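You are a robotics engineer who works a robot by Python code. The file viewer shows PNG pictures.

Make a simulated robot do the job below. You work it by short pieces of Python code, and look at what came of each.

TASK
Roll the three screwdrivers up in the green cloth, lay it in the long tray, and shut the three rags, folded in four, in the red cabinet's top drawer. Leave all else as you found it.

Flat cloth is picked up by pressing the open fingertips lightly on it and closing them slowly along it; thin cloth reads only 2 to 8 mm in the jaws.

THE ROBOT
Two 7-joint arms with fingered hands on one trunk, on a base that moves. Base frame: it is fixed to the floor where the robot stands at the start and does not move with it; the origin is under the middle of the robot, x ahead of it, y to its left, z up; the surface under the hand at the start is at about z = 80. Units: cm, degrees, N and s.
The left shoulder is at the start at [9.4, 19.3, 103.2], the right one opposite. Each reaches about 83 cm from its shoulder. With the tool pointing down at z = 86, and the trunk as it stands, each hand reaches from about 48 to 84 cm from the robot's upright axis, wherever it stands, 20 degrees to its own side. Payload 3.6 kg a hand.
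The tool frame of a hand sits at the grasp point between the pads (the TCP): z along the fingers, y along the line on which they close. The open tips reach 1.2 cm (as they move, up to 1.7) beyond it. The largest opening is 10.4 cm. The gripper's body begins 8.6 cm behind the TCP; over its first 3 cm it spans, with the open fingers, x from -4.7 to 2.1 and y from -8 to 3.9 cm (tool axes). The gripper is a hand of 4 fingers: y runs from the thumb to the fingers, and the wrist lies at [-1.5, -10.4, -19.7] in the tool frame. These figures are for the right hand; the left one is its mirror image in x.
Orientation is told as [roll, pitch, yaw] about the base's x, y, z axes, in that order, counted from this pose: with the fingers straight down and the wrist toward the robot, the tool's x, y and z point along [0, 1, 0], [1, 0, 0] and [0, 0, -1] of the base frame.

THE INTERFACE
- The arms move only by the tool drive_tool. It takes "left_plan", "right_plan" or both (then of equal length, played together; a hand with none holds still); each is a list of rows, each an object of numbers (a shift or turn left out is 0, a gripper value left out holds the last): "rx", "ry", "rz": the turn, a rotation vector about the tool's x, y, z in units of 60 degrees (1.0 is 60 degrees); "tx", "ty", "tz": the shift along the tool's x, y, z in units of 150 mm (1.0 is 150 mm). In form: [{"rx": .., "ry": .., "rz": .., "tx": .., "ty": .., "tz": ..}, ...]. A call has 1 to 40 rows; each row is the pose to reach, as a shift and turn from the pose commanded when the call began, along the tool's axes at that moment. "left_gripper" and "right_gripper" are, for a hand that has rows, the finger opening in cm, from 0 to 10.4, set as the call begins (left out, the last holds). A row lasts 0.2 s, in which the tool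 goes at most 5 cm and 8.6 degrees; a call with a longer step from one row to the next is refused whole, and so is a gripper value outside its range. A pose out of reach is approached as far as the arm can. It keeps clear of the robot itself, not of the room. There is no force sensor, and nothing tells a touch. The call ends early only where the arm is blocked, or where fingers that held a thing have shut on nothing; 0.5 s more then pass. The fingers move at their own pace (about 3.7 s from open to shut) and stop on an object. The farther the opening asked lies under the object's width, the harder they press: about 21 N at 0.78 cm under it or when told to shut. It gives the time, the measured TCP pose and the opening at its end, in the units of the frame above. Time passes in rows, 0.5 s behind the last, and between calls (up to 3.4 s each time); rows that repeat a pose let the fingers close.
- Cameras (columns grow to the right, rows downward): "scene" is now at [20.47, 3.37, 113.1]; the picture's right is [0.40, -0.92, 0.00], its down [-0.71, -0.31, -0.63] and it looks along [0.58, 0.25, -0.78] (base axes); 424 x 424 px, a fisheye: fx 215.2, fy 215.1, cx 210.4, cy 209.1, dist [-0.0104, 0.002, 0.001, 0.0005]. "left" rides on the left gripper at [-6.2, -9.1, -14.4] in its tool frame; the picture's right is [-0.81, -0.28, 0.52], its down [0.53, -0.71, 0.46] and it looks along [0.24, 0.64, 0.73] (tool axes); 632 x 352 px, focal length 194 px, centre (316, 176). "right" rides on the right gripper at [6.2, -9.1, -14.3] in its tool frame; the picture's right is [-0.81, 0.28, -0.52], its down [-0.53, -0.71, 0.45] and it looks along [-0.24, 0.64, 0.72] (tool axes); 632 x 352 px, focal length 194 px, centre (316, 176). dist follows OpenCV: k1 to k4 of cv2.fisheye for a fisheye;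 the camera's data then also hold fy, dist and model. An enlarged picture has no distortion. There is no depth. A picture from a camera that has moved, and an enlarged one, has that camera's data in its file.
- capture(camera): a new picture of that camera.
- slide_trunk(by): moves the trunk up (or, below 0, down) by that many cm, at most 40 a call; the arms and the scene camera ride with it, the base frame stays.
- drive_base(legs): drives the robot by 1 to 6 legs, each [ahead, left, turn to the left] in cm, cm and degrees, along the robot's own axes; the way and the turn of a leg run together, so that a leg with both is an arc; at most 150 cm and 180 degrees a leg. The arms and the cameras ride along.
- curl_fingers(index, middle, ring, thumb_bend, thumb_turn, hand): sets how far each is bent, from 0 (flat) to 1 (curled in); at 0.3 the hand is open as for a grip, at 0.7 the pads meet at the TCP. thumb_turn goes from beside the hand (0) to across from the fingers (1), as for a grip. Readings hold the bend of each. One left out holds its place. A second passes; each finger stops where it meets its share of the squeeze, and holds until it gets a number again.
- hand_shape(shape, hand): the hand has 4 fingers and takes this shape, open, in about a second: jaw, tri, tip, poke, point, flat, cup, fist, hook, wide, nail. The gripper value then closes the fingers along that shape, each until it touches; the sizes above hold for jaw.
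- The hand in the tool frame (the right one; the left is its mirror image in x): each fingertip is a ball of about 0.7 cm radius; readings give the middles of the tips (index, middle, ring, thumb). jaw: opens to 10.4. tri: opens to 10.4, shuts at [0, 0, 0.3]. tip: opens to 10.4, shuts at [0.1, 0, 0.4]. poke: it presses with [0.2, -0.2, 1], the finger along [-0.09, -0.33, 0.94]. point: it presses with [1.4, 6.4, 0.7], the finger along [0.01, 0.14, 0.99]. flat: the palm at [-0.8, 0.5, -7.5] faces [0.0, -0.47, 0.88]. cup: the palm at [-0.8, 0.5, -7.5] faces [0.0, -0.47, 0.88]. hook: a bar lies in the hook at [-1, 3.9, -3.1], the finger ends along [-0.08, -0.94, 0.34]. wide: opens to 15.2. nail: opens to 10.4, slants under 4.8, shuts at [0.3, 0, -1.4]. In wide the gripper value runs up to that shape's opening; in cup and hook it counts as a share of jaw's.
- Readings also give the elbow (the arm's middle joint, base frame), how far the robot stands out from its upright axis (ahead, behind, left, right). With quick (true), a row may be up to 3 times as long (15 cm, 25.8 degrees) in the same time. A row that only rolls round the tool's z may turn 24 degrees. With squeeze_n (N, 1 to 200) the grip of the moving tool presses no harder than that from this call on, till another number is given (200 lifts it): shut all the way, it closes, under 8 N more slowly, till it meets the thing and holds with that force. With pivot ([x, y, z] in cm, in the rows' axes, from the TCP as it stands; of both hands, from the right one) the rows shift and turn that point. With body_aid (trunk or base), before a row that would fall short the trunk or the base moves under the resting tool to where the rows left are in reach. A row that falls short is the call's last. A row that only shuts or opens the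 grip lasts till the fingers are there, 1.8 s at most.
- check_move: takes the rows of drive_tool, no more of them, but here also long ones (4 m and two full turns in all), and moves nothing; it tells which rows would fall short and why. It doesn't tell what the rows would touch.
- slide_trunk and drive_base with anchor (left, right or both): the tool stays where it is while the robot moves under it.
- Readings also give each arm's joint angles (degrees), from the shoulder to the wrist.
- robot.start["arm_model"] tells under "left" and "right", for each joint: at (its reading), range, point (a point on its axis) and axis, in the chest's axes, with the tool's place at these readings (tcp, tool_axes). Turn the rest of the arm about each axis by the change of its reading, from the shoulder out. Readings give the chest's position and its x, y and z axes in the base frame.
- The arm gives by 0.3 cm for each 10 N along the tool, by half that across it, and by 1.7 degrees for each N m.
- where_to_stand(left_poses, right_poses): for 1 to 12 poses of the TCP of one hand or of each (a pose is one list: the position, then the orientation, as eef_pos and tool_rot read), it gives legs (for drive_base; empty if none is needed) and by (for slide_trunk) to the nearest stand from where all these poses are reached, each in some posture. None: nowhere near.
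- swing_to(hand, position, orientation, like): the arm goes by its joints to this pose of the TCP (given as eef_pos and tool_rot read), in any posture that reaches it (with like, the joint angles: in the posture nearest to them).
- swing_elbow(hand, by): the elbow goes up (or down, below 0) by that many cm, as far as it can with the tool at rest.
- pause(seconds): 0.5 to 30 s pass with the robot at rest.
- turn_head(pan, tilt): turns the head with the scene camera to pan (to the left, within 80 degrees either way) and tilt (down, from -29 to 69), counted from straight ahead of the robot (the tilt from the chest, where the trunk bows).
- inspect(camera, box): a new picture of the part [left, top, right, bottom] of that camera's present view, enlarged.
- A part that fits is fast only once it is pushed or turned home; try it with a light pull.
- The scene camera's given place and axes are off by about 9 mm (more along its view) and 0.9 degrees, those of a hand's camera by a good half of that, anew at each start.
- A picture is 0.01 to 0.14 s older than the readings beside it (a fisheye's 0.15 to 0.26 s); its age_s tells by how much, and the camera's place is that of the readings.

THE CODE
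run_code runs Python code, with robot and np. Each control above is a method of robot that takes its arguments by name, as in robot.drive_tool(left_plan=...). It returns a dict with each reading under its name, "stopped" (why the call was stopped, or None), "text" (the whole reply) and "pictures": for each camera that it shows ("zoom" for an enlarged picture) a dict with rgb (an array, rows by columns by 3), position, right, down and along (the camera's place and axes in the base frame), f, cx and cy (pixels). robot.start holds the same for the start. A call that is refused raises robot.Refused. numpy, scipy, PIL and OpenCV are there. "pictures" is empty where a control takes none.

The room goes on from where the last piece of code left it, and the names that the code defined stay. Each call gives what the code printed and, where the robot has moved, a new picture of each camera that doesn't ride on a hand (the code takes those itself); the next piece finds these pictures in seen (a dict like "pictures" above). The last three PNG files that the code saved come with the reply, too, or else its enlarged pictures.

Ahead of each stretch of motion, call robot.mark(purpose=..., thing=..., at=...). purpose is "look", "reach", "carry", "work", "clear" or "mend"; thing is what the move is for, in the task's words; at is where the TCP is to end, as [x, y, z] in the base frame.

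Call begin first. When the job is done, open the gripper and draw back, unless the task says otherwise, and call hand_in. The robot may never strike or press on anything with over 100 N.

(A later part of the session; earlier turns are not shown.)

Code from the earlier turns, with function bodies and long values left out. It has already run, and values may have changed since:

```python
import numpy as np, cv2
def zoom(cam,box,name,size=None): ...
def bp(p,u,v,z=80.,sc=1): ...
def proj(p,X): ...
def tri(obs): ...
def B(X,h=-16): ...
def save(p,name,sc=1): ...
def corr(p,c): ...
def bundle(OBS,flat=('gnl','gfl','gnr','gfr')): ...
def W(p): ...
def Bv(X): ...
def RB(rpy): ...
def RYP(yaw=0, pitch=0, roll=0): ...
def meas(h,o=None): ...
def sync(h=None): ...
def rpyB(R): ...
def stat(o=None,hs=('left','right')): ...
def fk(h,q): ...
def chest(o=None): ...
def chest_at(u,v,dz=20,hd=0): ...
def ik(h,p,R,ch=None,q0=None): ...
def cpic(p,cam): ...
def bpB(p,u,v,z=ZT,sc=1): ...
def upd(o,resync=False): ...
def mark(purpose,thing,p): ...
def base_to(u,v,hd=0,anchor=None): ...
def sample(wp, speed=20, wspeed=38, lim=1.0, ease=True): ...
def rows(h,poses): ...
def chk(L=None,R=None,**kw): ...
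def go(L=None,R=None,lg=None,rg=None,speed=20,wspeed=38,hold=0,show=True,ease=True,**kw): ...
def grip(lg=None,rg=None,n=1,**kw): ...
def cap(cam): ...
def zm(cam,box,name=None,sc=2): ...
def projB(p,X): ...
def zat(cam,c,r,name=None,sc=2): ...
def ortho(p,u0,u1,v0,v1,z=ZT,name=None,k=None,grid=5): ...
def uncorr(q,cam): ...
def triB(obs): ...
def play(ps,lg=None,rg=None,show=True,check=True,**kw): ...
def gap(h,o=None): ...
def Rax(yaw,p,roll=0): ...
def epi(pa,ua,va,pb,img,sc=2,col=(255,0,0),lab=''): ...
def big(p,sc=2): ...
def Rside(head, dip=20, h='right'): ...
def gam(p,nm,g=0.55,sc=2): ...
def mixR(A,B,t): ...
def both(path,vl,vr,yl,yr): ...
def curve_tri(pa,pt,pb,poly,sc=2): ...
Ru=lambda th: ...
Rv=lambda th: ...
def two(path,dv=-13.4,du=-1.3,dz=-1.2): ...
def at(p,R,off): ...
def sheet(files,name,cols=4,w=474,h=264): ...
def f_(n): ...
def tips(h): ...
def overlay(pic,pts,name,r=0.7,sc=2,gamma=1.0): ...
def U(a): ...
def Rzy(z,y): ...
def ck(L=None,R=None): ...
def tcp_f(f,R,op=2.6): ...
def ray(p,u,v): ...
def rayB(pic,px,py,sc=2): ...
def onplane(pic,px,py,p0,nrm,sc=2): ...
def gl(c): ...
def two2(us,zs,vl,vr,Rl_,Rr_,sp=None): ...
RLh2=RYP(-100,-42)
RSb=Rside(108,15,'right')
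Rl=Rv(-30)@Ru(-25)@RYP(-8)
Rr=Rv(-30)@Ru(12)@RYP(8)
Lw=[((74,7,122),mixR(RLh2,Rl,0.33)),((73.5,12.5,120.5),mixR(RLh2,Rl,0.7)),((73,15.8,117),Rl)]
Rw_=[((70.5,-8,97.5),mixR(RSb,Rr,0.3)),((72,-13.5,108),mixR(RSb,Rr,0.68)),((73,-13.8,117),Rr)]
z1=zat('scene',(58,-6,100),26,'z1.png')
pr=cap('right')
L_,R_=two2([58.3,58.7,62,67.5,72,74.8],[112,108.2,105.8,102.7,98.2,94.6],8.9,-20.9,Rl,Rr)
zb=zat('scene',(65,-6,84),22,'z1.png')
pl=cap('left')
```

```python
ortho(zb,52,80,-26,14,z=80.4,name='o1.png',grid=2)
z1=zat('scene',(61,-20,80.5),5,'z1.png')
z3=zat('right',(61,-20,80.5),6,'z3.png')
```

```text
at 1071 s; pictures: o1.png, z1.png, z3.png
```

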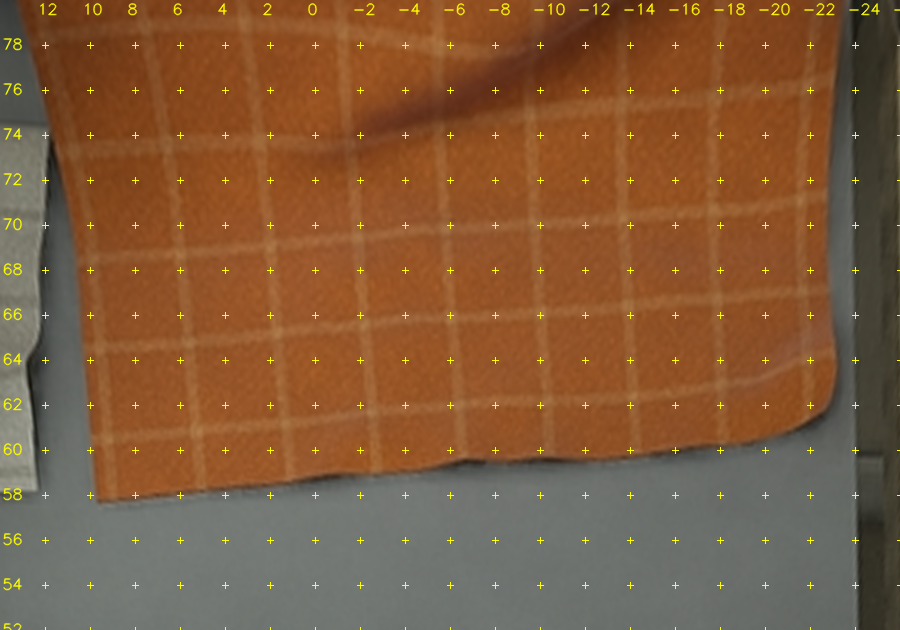

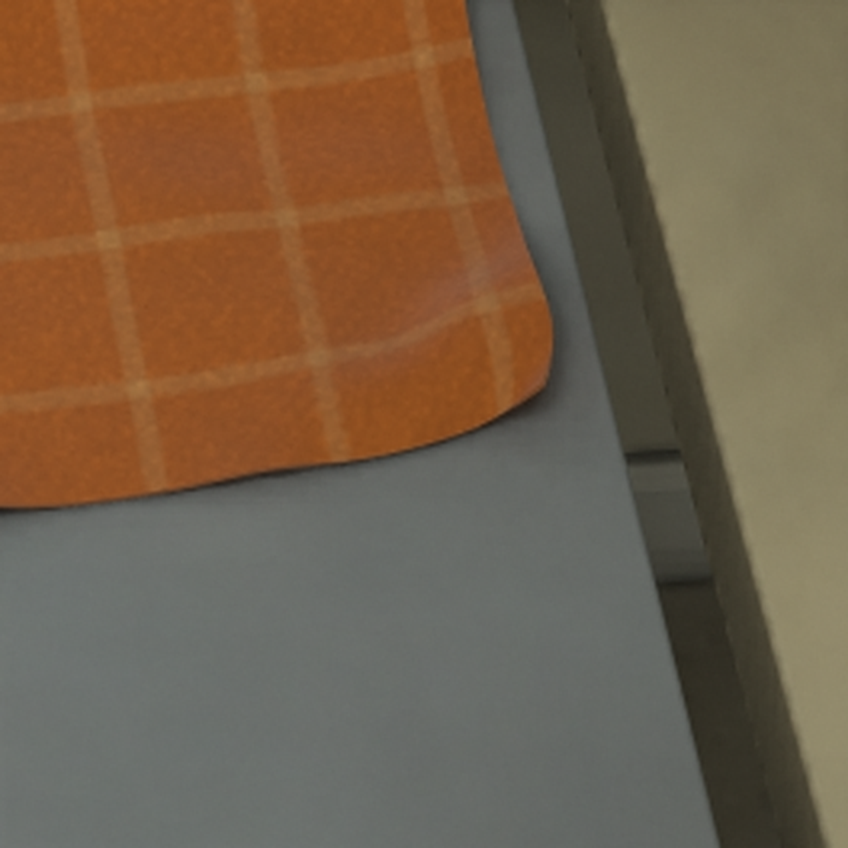

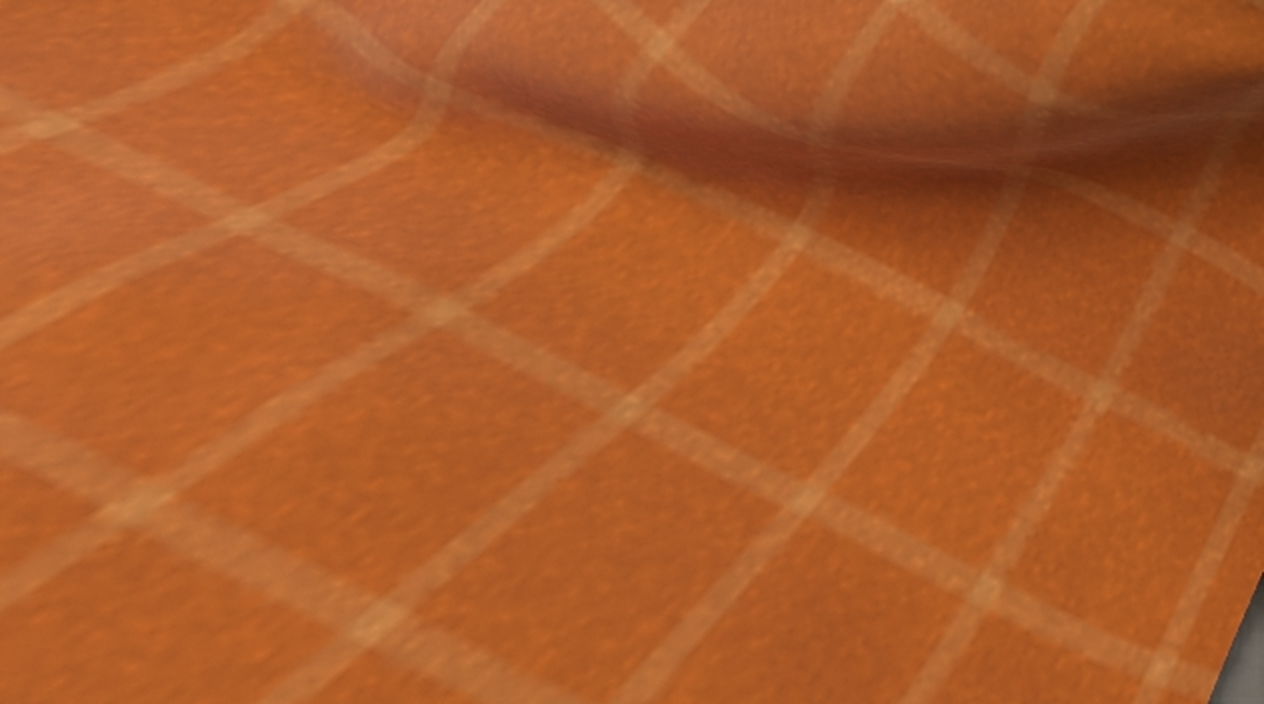

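```python
Rl2=Rv(-46)@Ru(-18)@RYP(-8); Rr2=Rv(-46)@Ru(12)@RYP(8)
mark('work','orange rag',(61.3,8.6,83))
Lw=[((73.4,8.9,92.8),mixR(Rl,Rl2,.4)),((69.5,8.8,90.6),mixR(Rl,Rl2,.8)),((65.3,8.7,87.6),Rl2),((62.6,8.6,84.6),Rl2)]
Rw_=[((74.6,-20.8,91.8),mixR(Rr,Rr2,.4)),((71.7,-20.8,89.6),mixR(Rr,Rr2,.8)),((68.6,-20.8,87),Rr2),((66.4,-20.8,84.4),Rr2)]
go(L=Lw,R=Rw_,speed=8)
print(gap('left'),gap('right'))
zb=zat('scene',(65,-6,82),22,'z1.png')
zl=zat('left',(62,3,81.5),9,'zl.png'); zr=zat('right',(64,-16,81.5),9,'zr.png')
```

```text
left uvz [62.72  8.61 84.54] rpy [ -9.5 -47.9 -11.7] open 0.0 q [16.8, 25.9, -17.8, 99.2, -37.9, -1.0, 67.0] elb [16. 26. 95.] err [ 0.12  0.01 -0.06]
right uvz [ 66.46 -20.73  84.37] rpy [  3.9 -47.1  11.2] open 0.0 q [59.9, 48.2, -83.0, 94.5, -62.3, -43.7, 127.5] elb [ 30. -46. 105.] err [ 0.06  0.07 -0.03]
base [10.19 -5.54] -0.3 t 1074.0 stopped None
[0.2  0.76] [0.97 0.07]
at 1074 s; pictures: scene, z1.png, zl.png, zr.png
```

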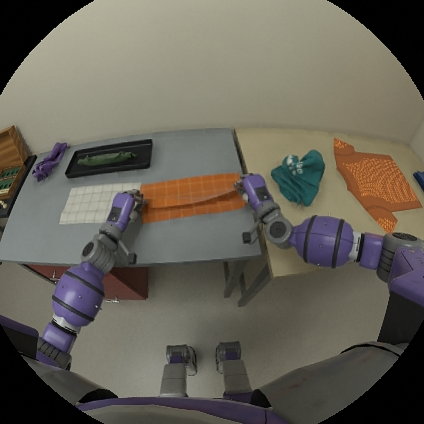

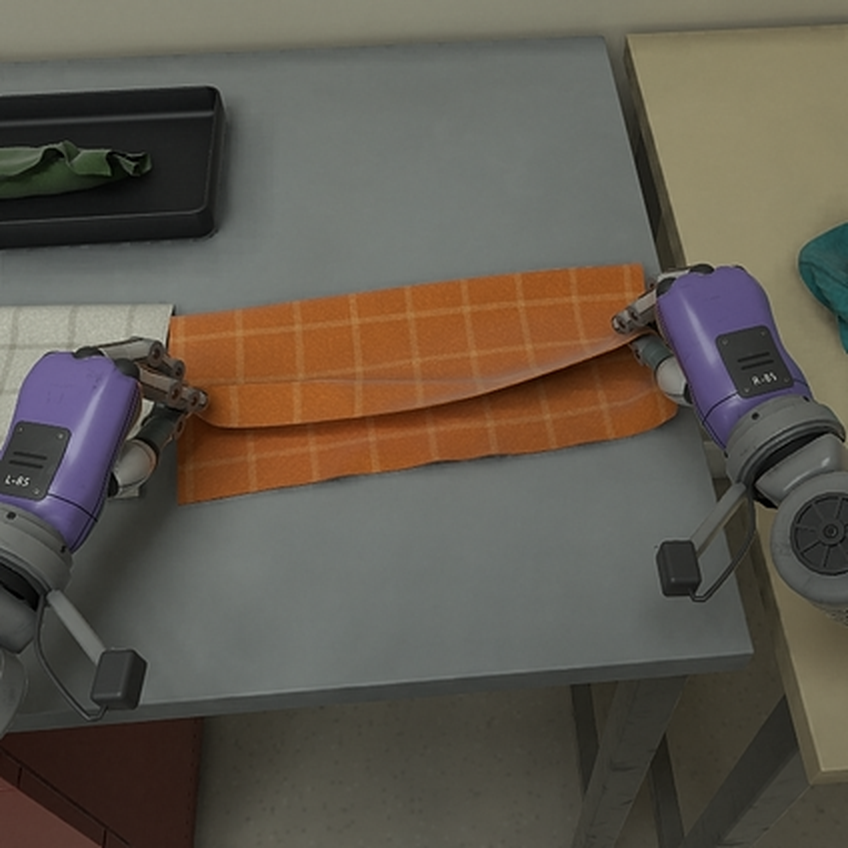

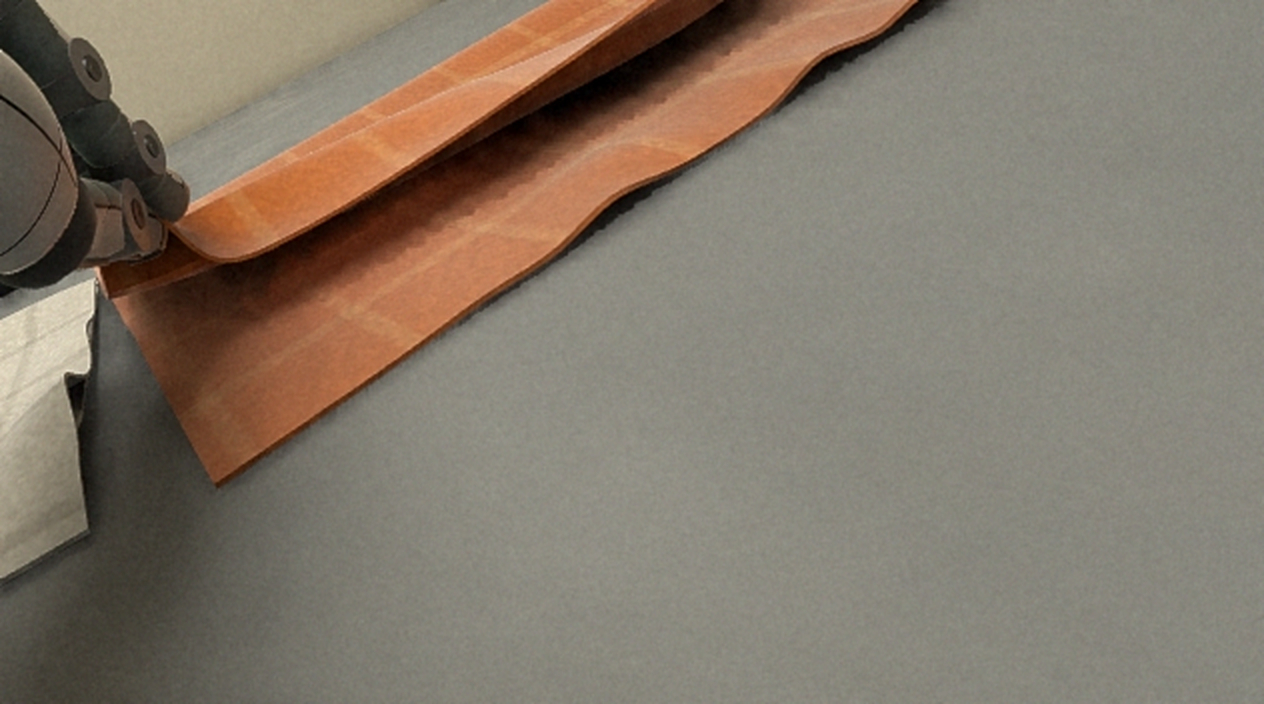

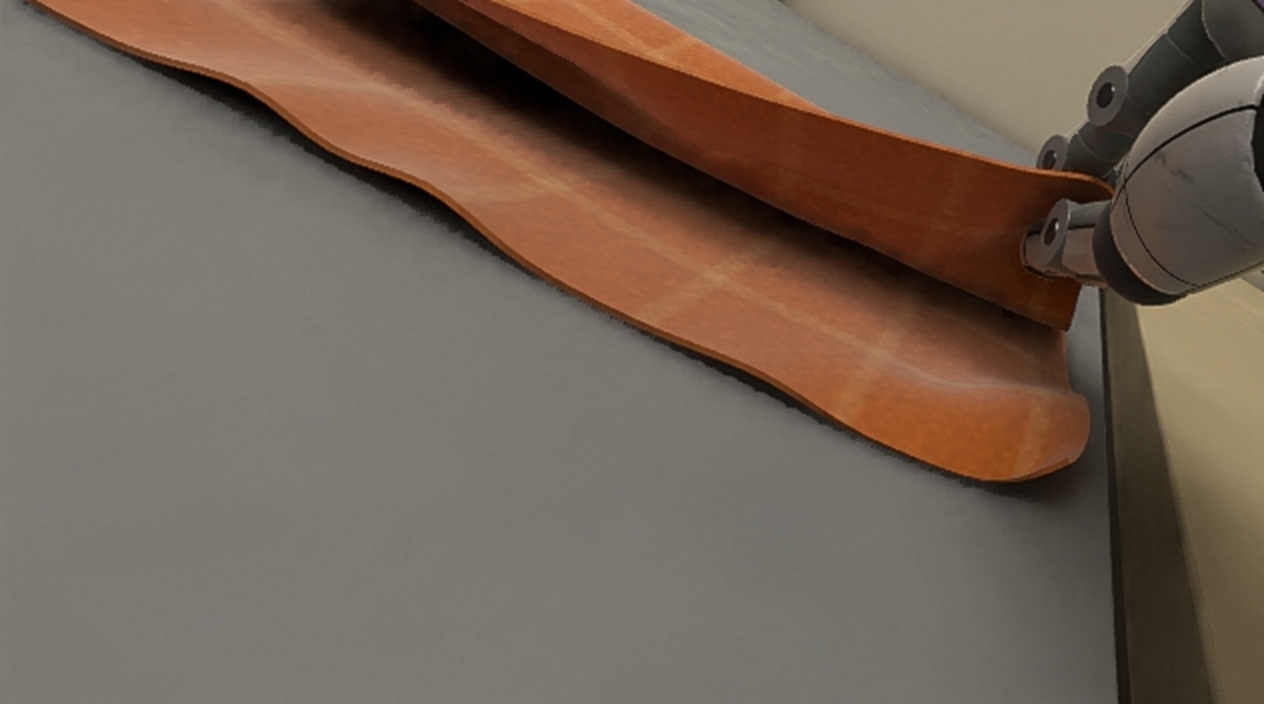

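```python
f=lambda pts,z: print([np.round(bpB(zb,*p,z,2),1)[:2].tolist() for p in pts])
f([(172,318),(410,285),(640,264)],80.8)
f([(178,503),(430,465),(655,432)],80.3)
f([(239,336),(412,318),(578,300)],80.9); f([(244,383),(418,361),(583,342)],80.9)
f([(249,462),(428,428),(600,400)],80.4)
for p in [(240,428),(330,421),(430,407),(520,383),(590,357)]:
    print(curve_tri(zb,p,zl,[(180,235),(225,262),(270,248),(350,205),(460,138),(560,72),(650,3)]) if p[0]<450 else curve_tri(zb,p,zr,[(500,5),(600,45),(700,82),(840,122),(980,160),(1100,182)]))
```

```text
[[72.6, 11.6], [74.5, -5.3], [75.4, -22.4]]
[[57.5, 9.8], [59.2, -6.1], [60.7, -21.1]]
[[70.5, 6.8], [71.3, -5.3], [72.1, -17.3]]
[[66.3, 6.1], [67.3, -5.6], [68.2, -17.2]]
[[60.2, 5.5], [62.0, -6.1], [63.5, -17.8]]
(array([61.84,  5.87, 81.93]), 0.01)
(array([61.85,  0.11, 82.09]), 0.0)
(array([62.22, -6.29, 82.63]), 0.11)
(array([ 62.98, -12.24,  83.48]), 0.01)
(array([ 63.89, -16.8 ,  84.61]), 0.02)
at 1074 s; pictures: none, as the robot has not moved
```

```python
Rl3=Rv(-32)@Ru(-18)@RYP(-8)
go(L=[((60.3,8.5,84.6),mixR(Rl2,Rl3,.7)),((59.9,8.5,82.9),Rl3)],R=[((64.6,-20.8,84.2),Rr2),((64.1,-20.8,83.1),Rr2)],speed=4)
print(gap('left'),gap('right'))
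zb=zat('scene',(65,-6,82),22,'z1.png')
zl=zat('left',(60,3,81.5),9,'zl.png'); zr=zat('right',(63,-16,81.5),9,'zr.png')
```

```text
left uvz [60.02  8.5  82.84] rpy [-12.8 -34.3  -9.2] open 0.0 q [23.6, 42.3, -35.1, 107.0, -23.4, -19.9, 73.1] elb [19. 33. 99.] err [ 0.12  0.   -0.06]
right uvz [ 64.22 -20.77  83.09] rpy [  3.9 -47.   11.3] open 0.0 q [58.1, 49.2, -84.9, 96.2, -64.7, -46.8, 128.7] elb [ 29. -47. 105.] err [ 0.12  0.03 -0.01]
base [10.19 -5.54] -0.3 t 1075.9 stopped None
[0.24 0.82] [0.97 0.07]
at 1076 s; pictures: scene, z1.png, zl.png, zr.png
```

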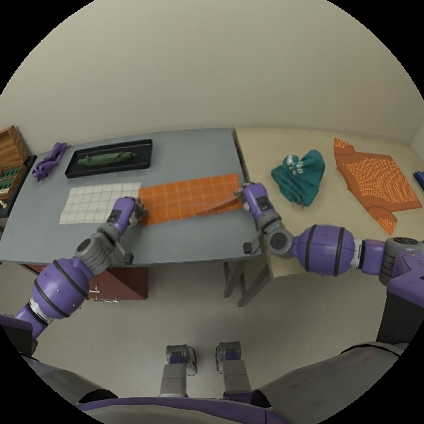

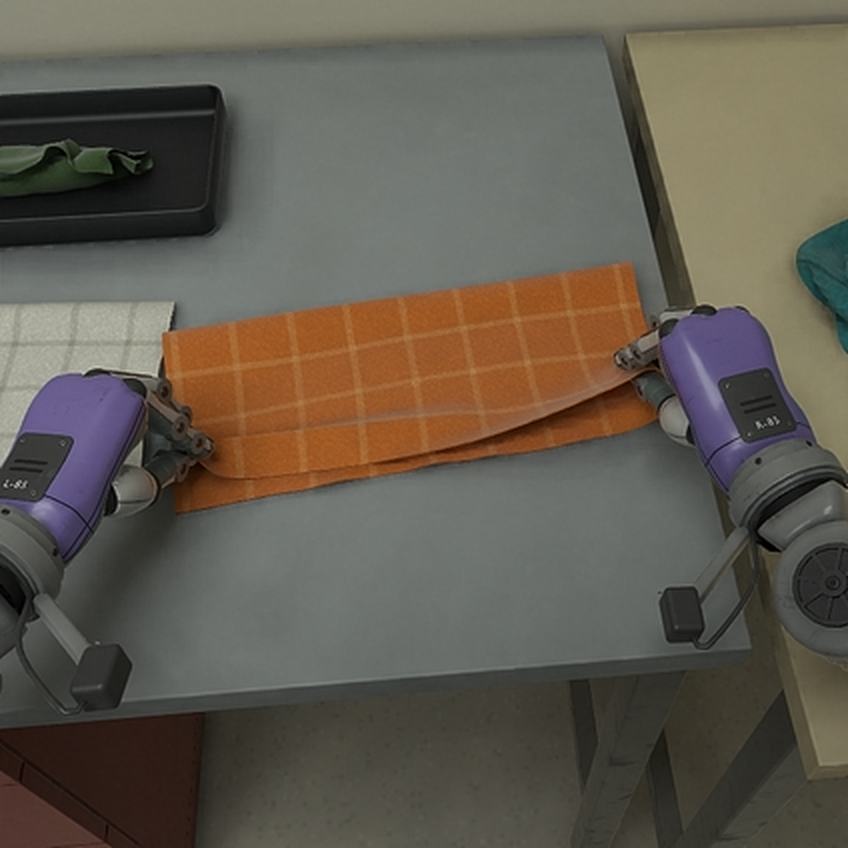

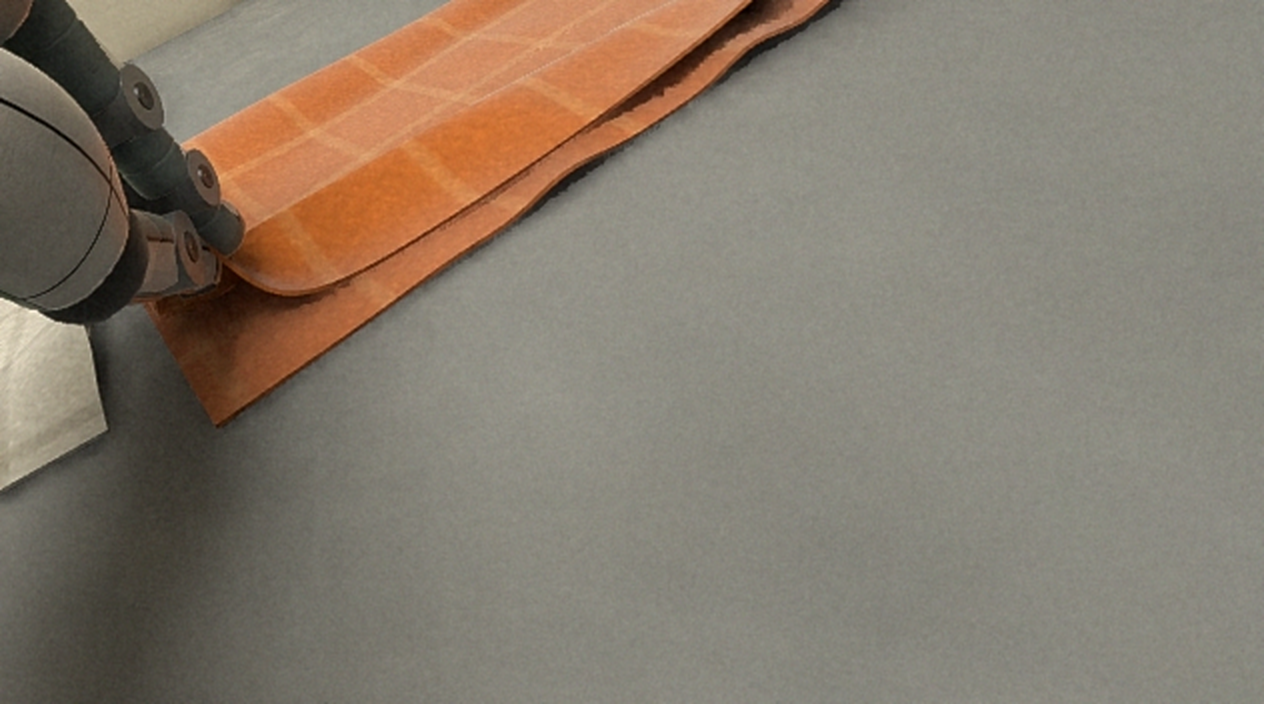

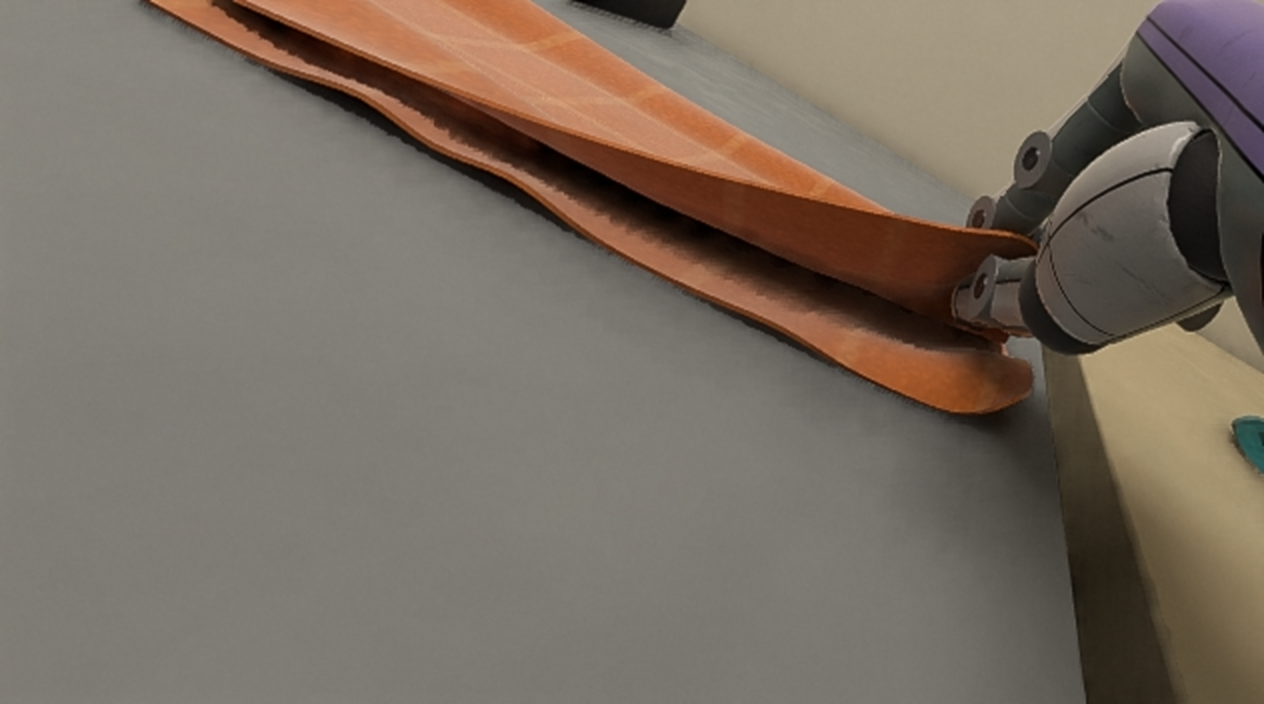

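```python
mark('clear','orange rag',(55,12,90))
grip(lg=1.6,rg=1.6,n=2,show=False)
go(L=[((57.3,9.8,82.9),Rl3,5),((54.5,11,84.2),Rl3),((56,14,94),Rv(-32)@RYP(-4))],R=[((61,-22.3,83.2),Rr2,5),((58,-23,84.6),Rr2),((58,-22,95),Rv(-35)@RYP(4))],speed=14)
zb=zat('scene',(65,-6,82),22,'z1.png')
ortho(zb,52,80,-26,16,z=80.7,name='o1.png',grid=2)
```

```text
left uvz [56.06 13.98 93.95] rpy [  2.6 -31.8  -4.7] open 1.88 q [21.0, 53.6, -29.6, 136.2, -14.1, -57.1, 62.1] elb [ 18.  38. 103.] err [ 0.06 -0.02 -0.05]
right uvz [ 58.12 -21.97  95.01] rpy [ -2.7 -34.8   4.7] open 1.51 q [67.0, 60.6, -81.6, 133.9, -20.6, -70.3, 88.9] elb [ 28. -51. 111.] err [0.12 0.03 0.01]
base [10.18 -5.54] -0.3 t 1079.8 stopped None
at 1080 s; pictures: scene, z1.png, o1.png
```

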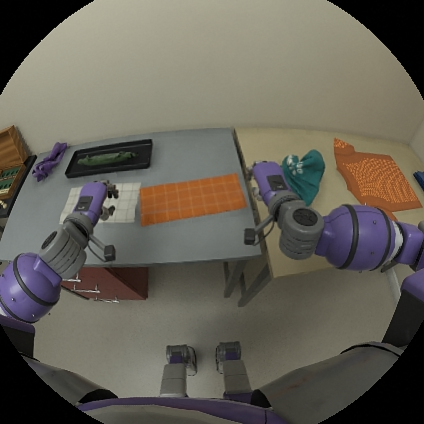

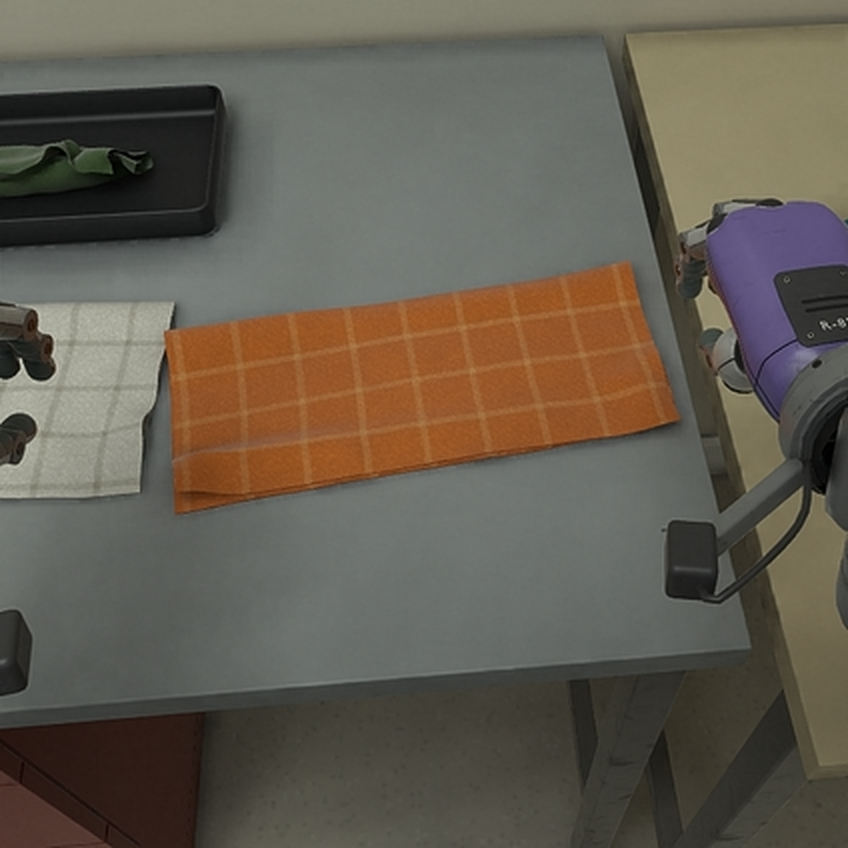

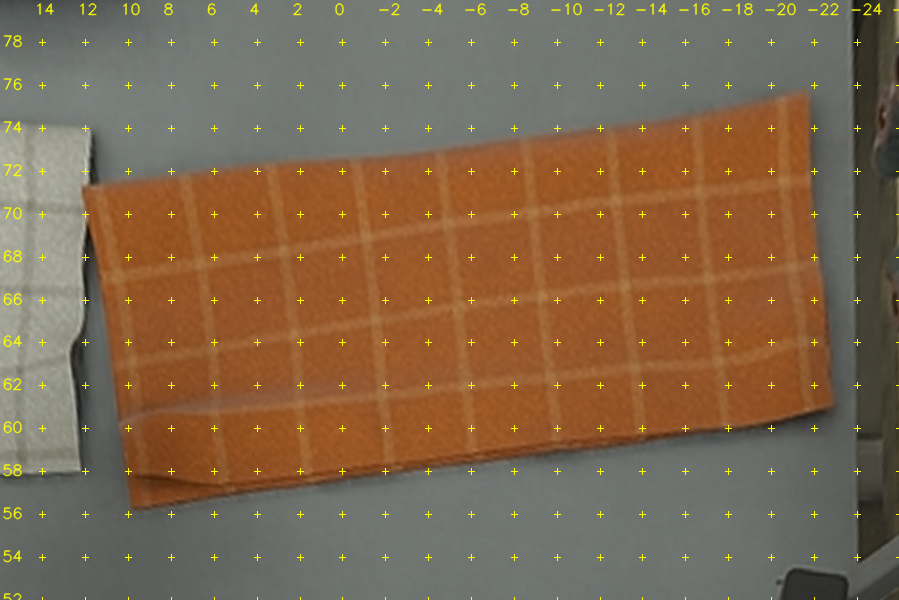

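```python
mark('reach','purple rag',(62,70,94))
base_to(16,50); stat()
c=(90,61,82)
zs2=zat('scene',c,15,'z2.png'); gam(zs2,'z2.png',0.7)
zr=zat('right',c,13,'zr.png'); gam(zr,'zr.png',0.7)
zl=zat('left',c,13,'zl.png'); gam(zl,'zl.png',0.7)
```

```text
left uvz [61.41 70.32 93.89] rpy [  2.5 -31.8  -3.9] open 1.88 q [20.9, 53.6, -29.5, 136.1, -14.1, -56.9, 62.2] elb [ 23.  93. 103.] err [0. 0. 0.]
right uvz [63.88 34.33 94.99] rpy [ -2.8 -34.8   5.4] open 1.51 q [67.0, 60.5, -81.6, 133.8, -20.8, -70.3, 89.0] elb [ 34.   5. 111.] err [0. 0. 0.]
base [15.48 49.93] 0.4 t 1085.0 stopped None
at 1085 s; pictures: scene, z2.png, zr.png, zl.png
```

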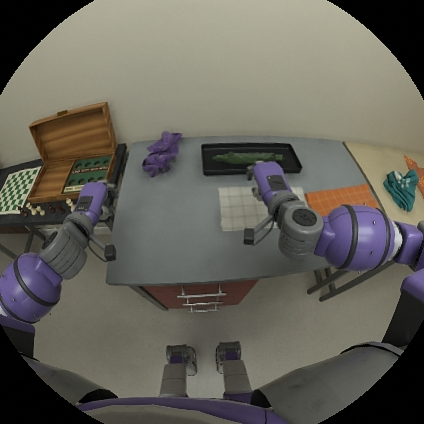

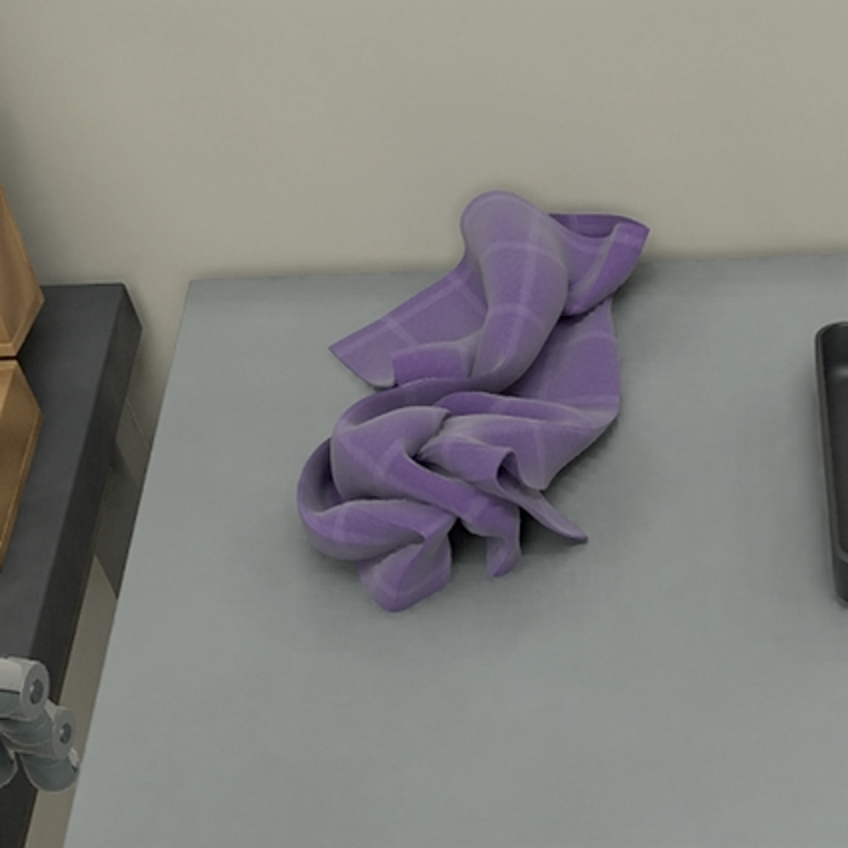

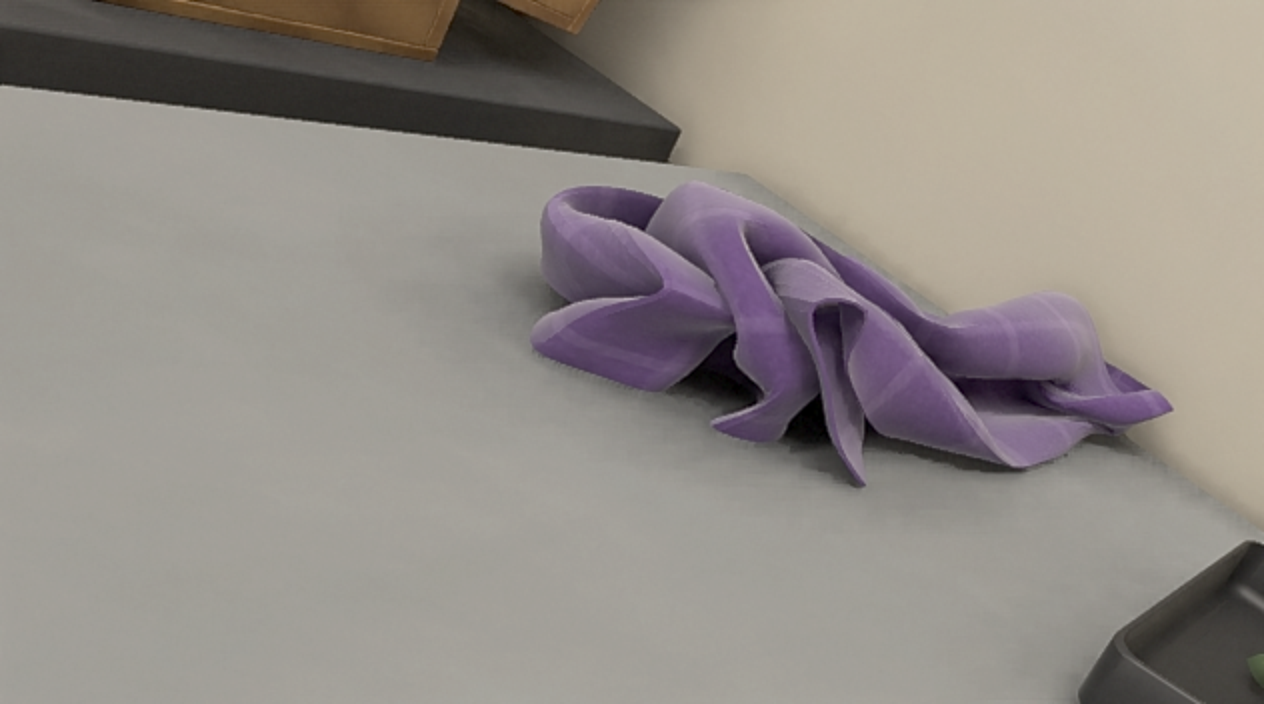

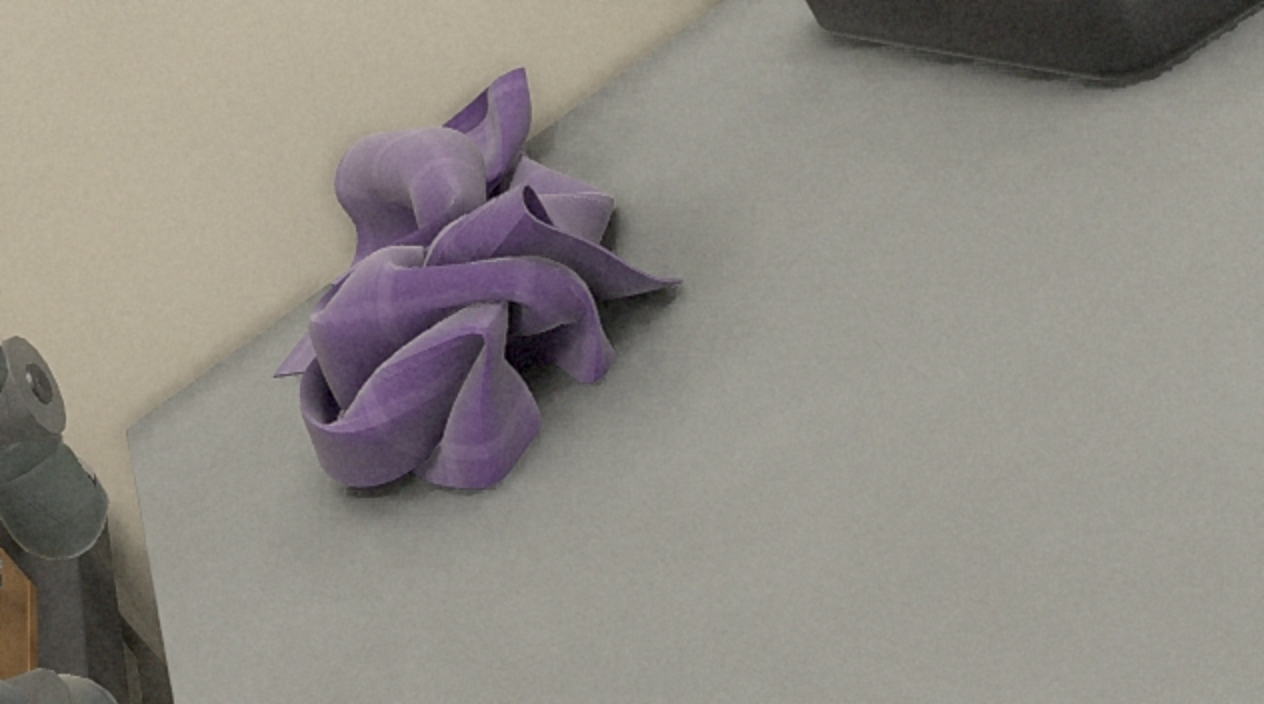

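```python
c,e=triB([(zs2,587,541,2),(zr,862,487,2),(zl,682,283,2)]); print(c,e)
c=c+np.array([1,1.5,1])
a1=zat('scene',c,5,'z1.png'); a2=zat('right',c,4,'zr.png'); a3=zat('left',c,4,'zl.png')
gam(a1,'z1.png',0.6);gam(a2,'zr.png',0.6);gam(a3,'zl.png',0.6)
```

```text
[85.1  56.59 80.22] [0.22, 0.18, 0.15]
at 1085 s; pictures: z1.png, zr.png, zl.png
```

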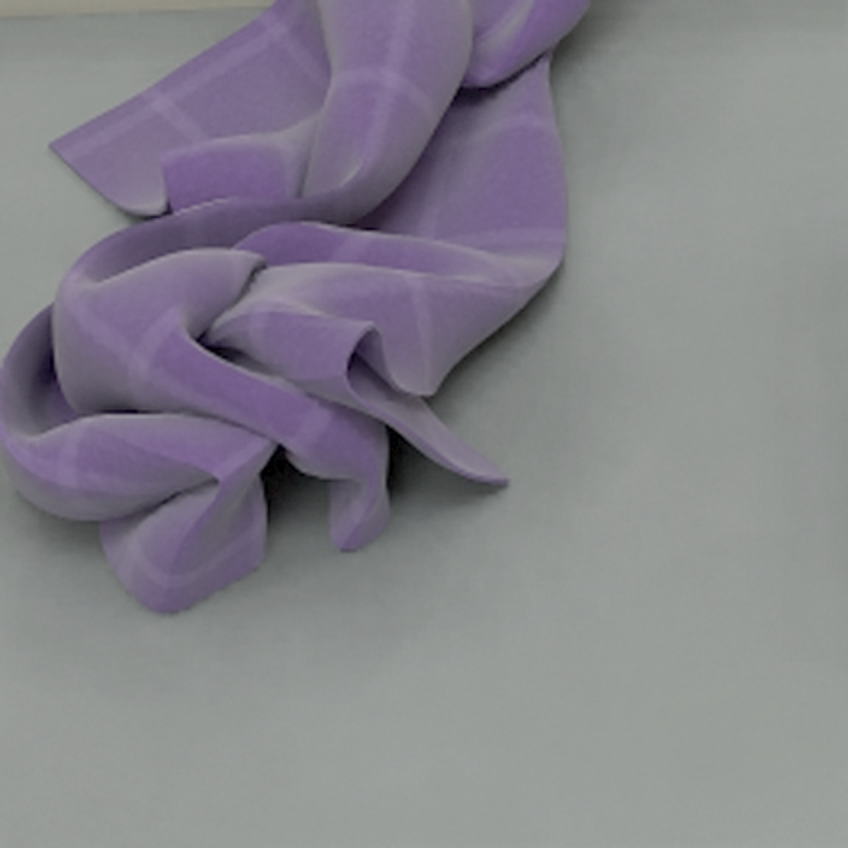

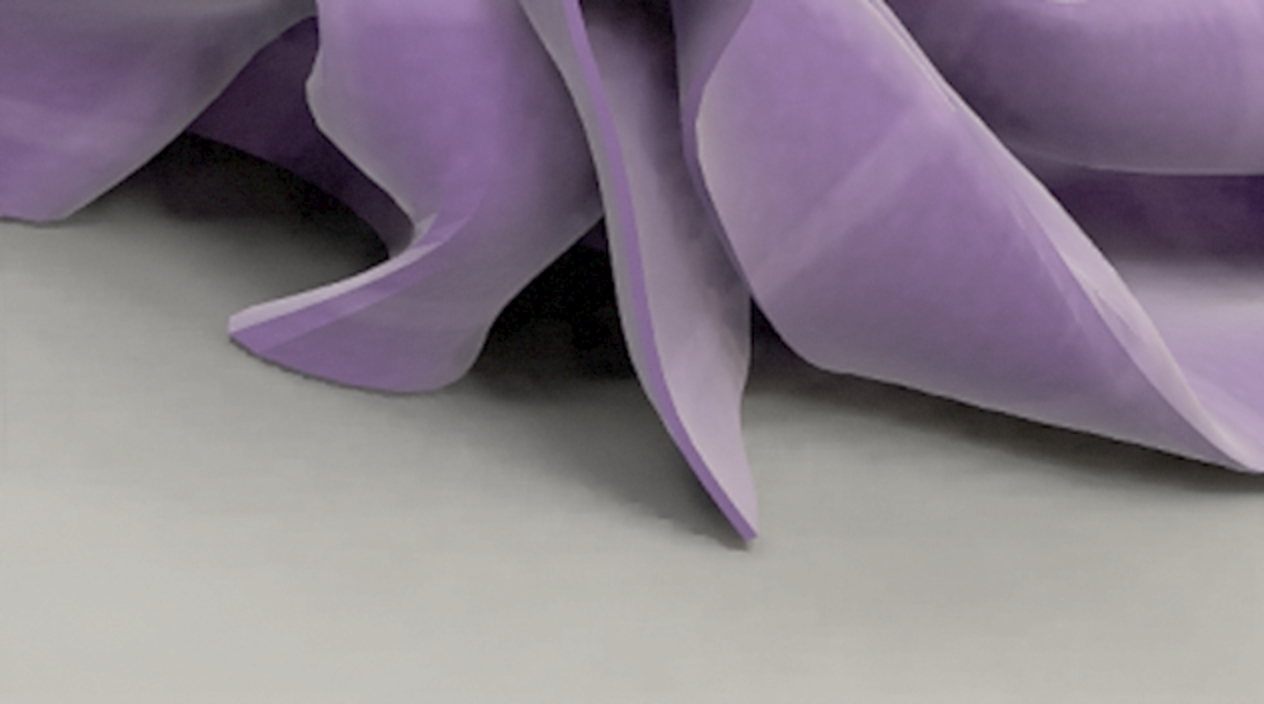

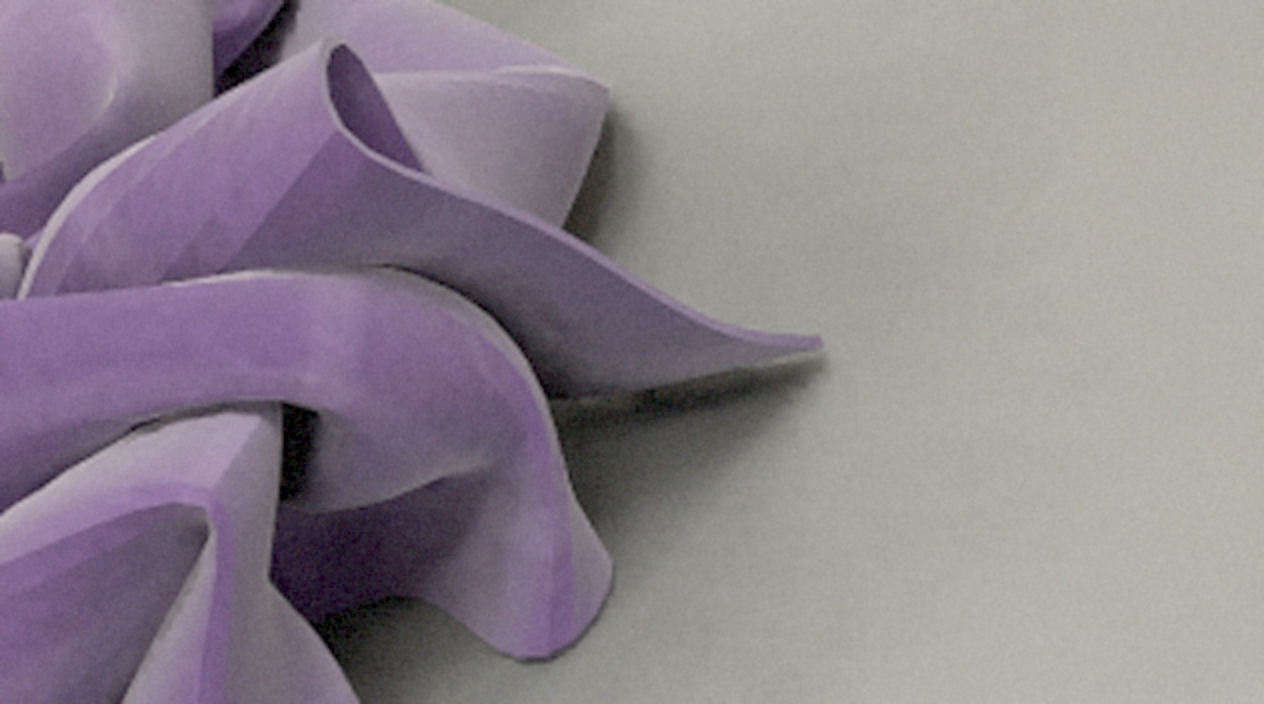

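```python
print('tip',triB([(a2,750,540,2),(a3,820,343,2)]),triB([(a1,507,483,2),(a2,750,540,2),(a3,820,343,2)]))
up=[(750,540),(700,465),(660,395),(635,290),(615,170),(590,80),(572,0)]
for p in [(740,333),(680,305),(600,255),(520,213),(430,178)]: print('up',curve_tri(a3,p,a2,up))
lo=[(755,535),(745,470),(740,410),(750,350),(750,290)]
for p in [(760,364),(690,380),(620,396),(560,400)]: print('lo',curve_tri(a3,p,a2,lo), np.round(bpB(a3,*p,80.2,2),1))
print('nb tip',triB([(a1,347,549,2),(a2,232,330,2),(a3,535,658,2)]))
print('nb side',np.round(bpB(a2,450,385,80.2,2),1),np.round(bpB(a3,612,570,80.2,2),1))
print('far fold',np.round(bpB(a2,830,372,80.4,2),1),np.round(bpB(a1,432,396,80.6,2),1))
```

```text
tip (array([85.09, 56.43, 80.24]), [0.1, 0.1]) (array([85.21, 56.58, 80.22]), [0.25, 0.18, 0.16])
up (array([84.  , 57.21, 81.45]), 0.0)
up (array([83.71, 57.57, 82.17]), 0.0)
up (array([83.31, 58.  , 83.22]), 0.0)
up (array([82.96, 58.43, 84.16]), 0.0)
up (array([82.76, 58.94, 85.01]), 0.0)
lo (array([85.62, 56.9 , 80.24]), 0.0) [85.7 56.9 80.2]
lo (array([86.29, 57.41, 80.18]), 0.0) [86.3 57.4 80.2]
lo (array([86.99, 57.92, 80.11]), 0.0) [86.8 58.  80.2]
lo (array([87.57, 58.34, 80.16]), 0.0) [87.5 58.4 80.2]
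nb tip (array([83.41, 60.46, 80.07]), [0.1, 0.12, 0.09])
nb side [84.3 59.1 80.2] [83.9 59.3 80.2]
far fold [88.5 58.1 80.4] [88.  58.7 80.6]
at 1085 s; pictures: none, as the robot has not moved
```

```python
Rp=Rzy([0.68,0.46,-0.57],[0.63,-0.75,0.2]); Pp=np.array([86.0,58.3,81.7]); ap=U([0.64,0.77,0])
R0=Rv(-35)@RYP(4)
Rw_=[((74,45,91),mixR(R0,Rp,.6)),(Pp-4.2*ap+[0,0,1.8],Rp),(Pp-2.6*ap+[0,0,0.1],Rp,6),(Pp,Rp,4)]
ck(R=Rw_)
mark('reach','purple rag',Pp)
go(R=Rw_[:3],rg=1.5,speed=16)
print(tips('right'))
a1=zat('scene',Pp,5,'z1.png'); a2=zat('right',Pp,4,'zr.png'); a3=zat('left',Pp,4.5,'zl.png')
gam(a1,'z1.png',0.6);gam(a2,'zr.png',0.6);gam(a3,'zl.png',0.6)
```

```text
16 rows: right hand would fall short: row 16 (row 16: the arm is stretched; short by 0.5 cm and 0.0 degrees; the last pose is in reach with the trunk moved by -10.0 cm; with body_aid the robot looks for a place from which the rows are in reach)
right uvz [84.3  56.2  81.77] rpy [ 54.6 -10.6 -48.5] open 1.36 q [68.0, -5.7, -71.5, 38.1, -36.9, -46.9, 159.4] elb [ 44.  37. 102.] err [-0.03 -0.1  -0.03]
base [15.47 49.91] 0.4 t 1087.8 stopped None
[[85.75 55.74 82.44]
 [85.25 54.91 81.07]
 [79.25 52.98 82.79]
 [83.57 57.42 81.31]]
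at 1088 s; pictures: scene, z1.png, zr.png, zl.png
```

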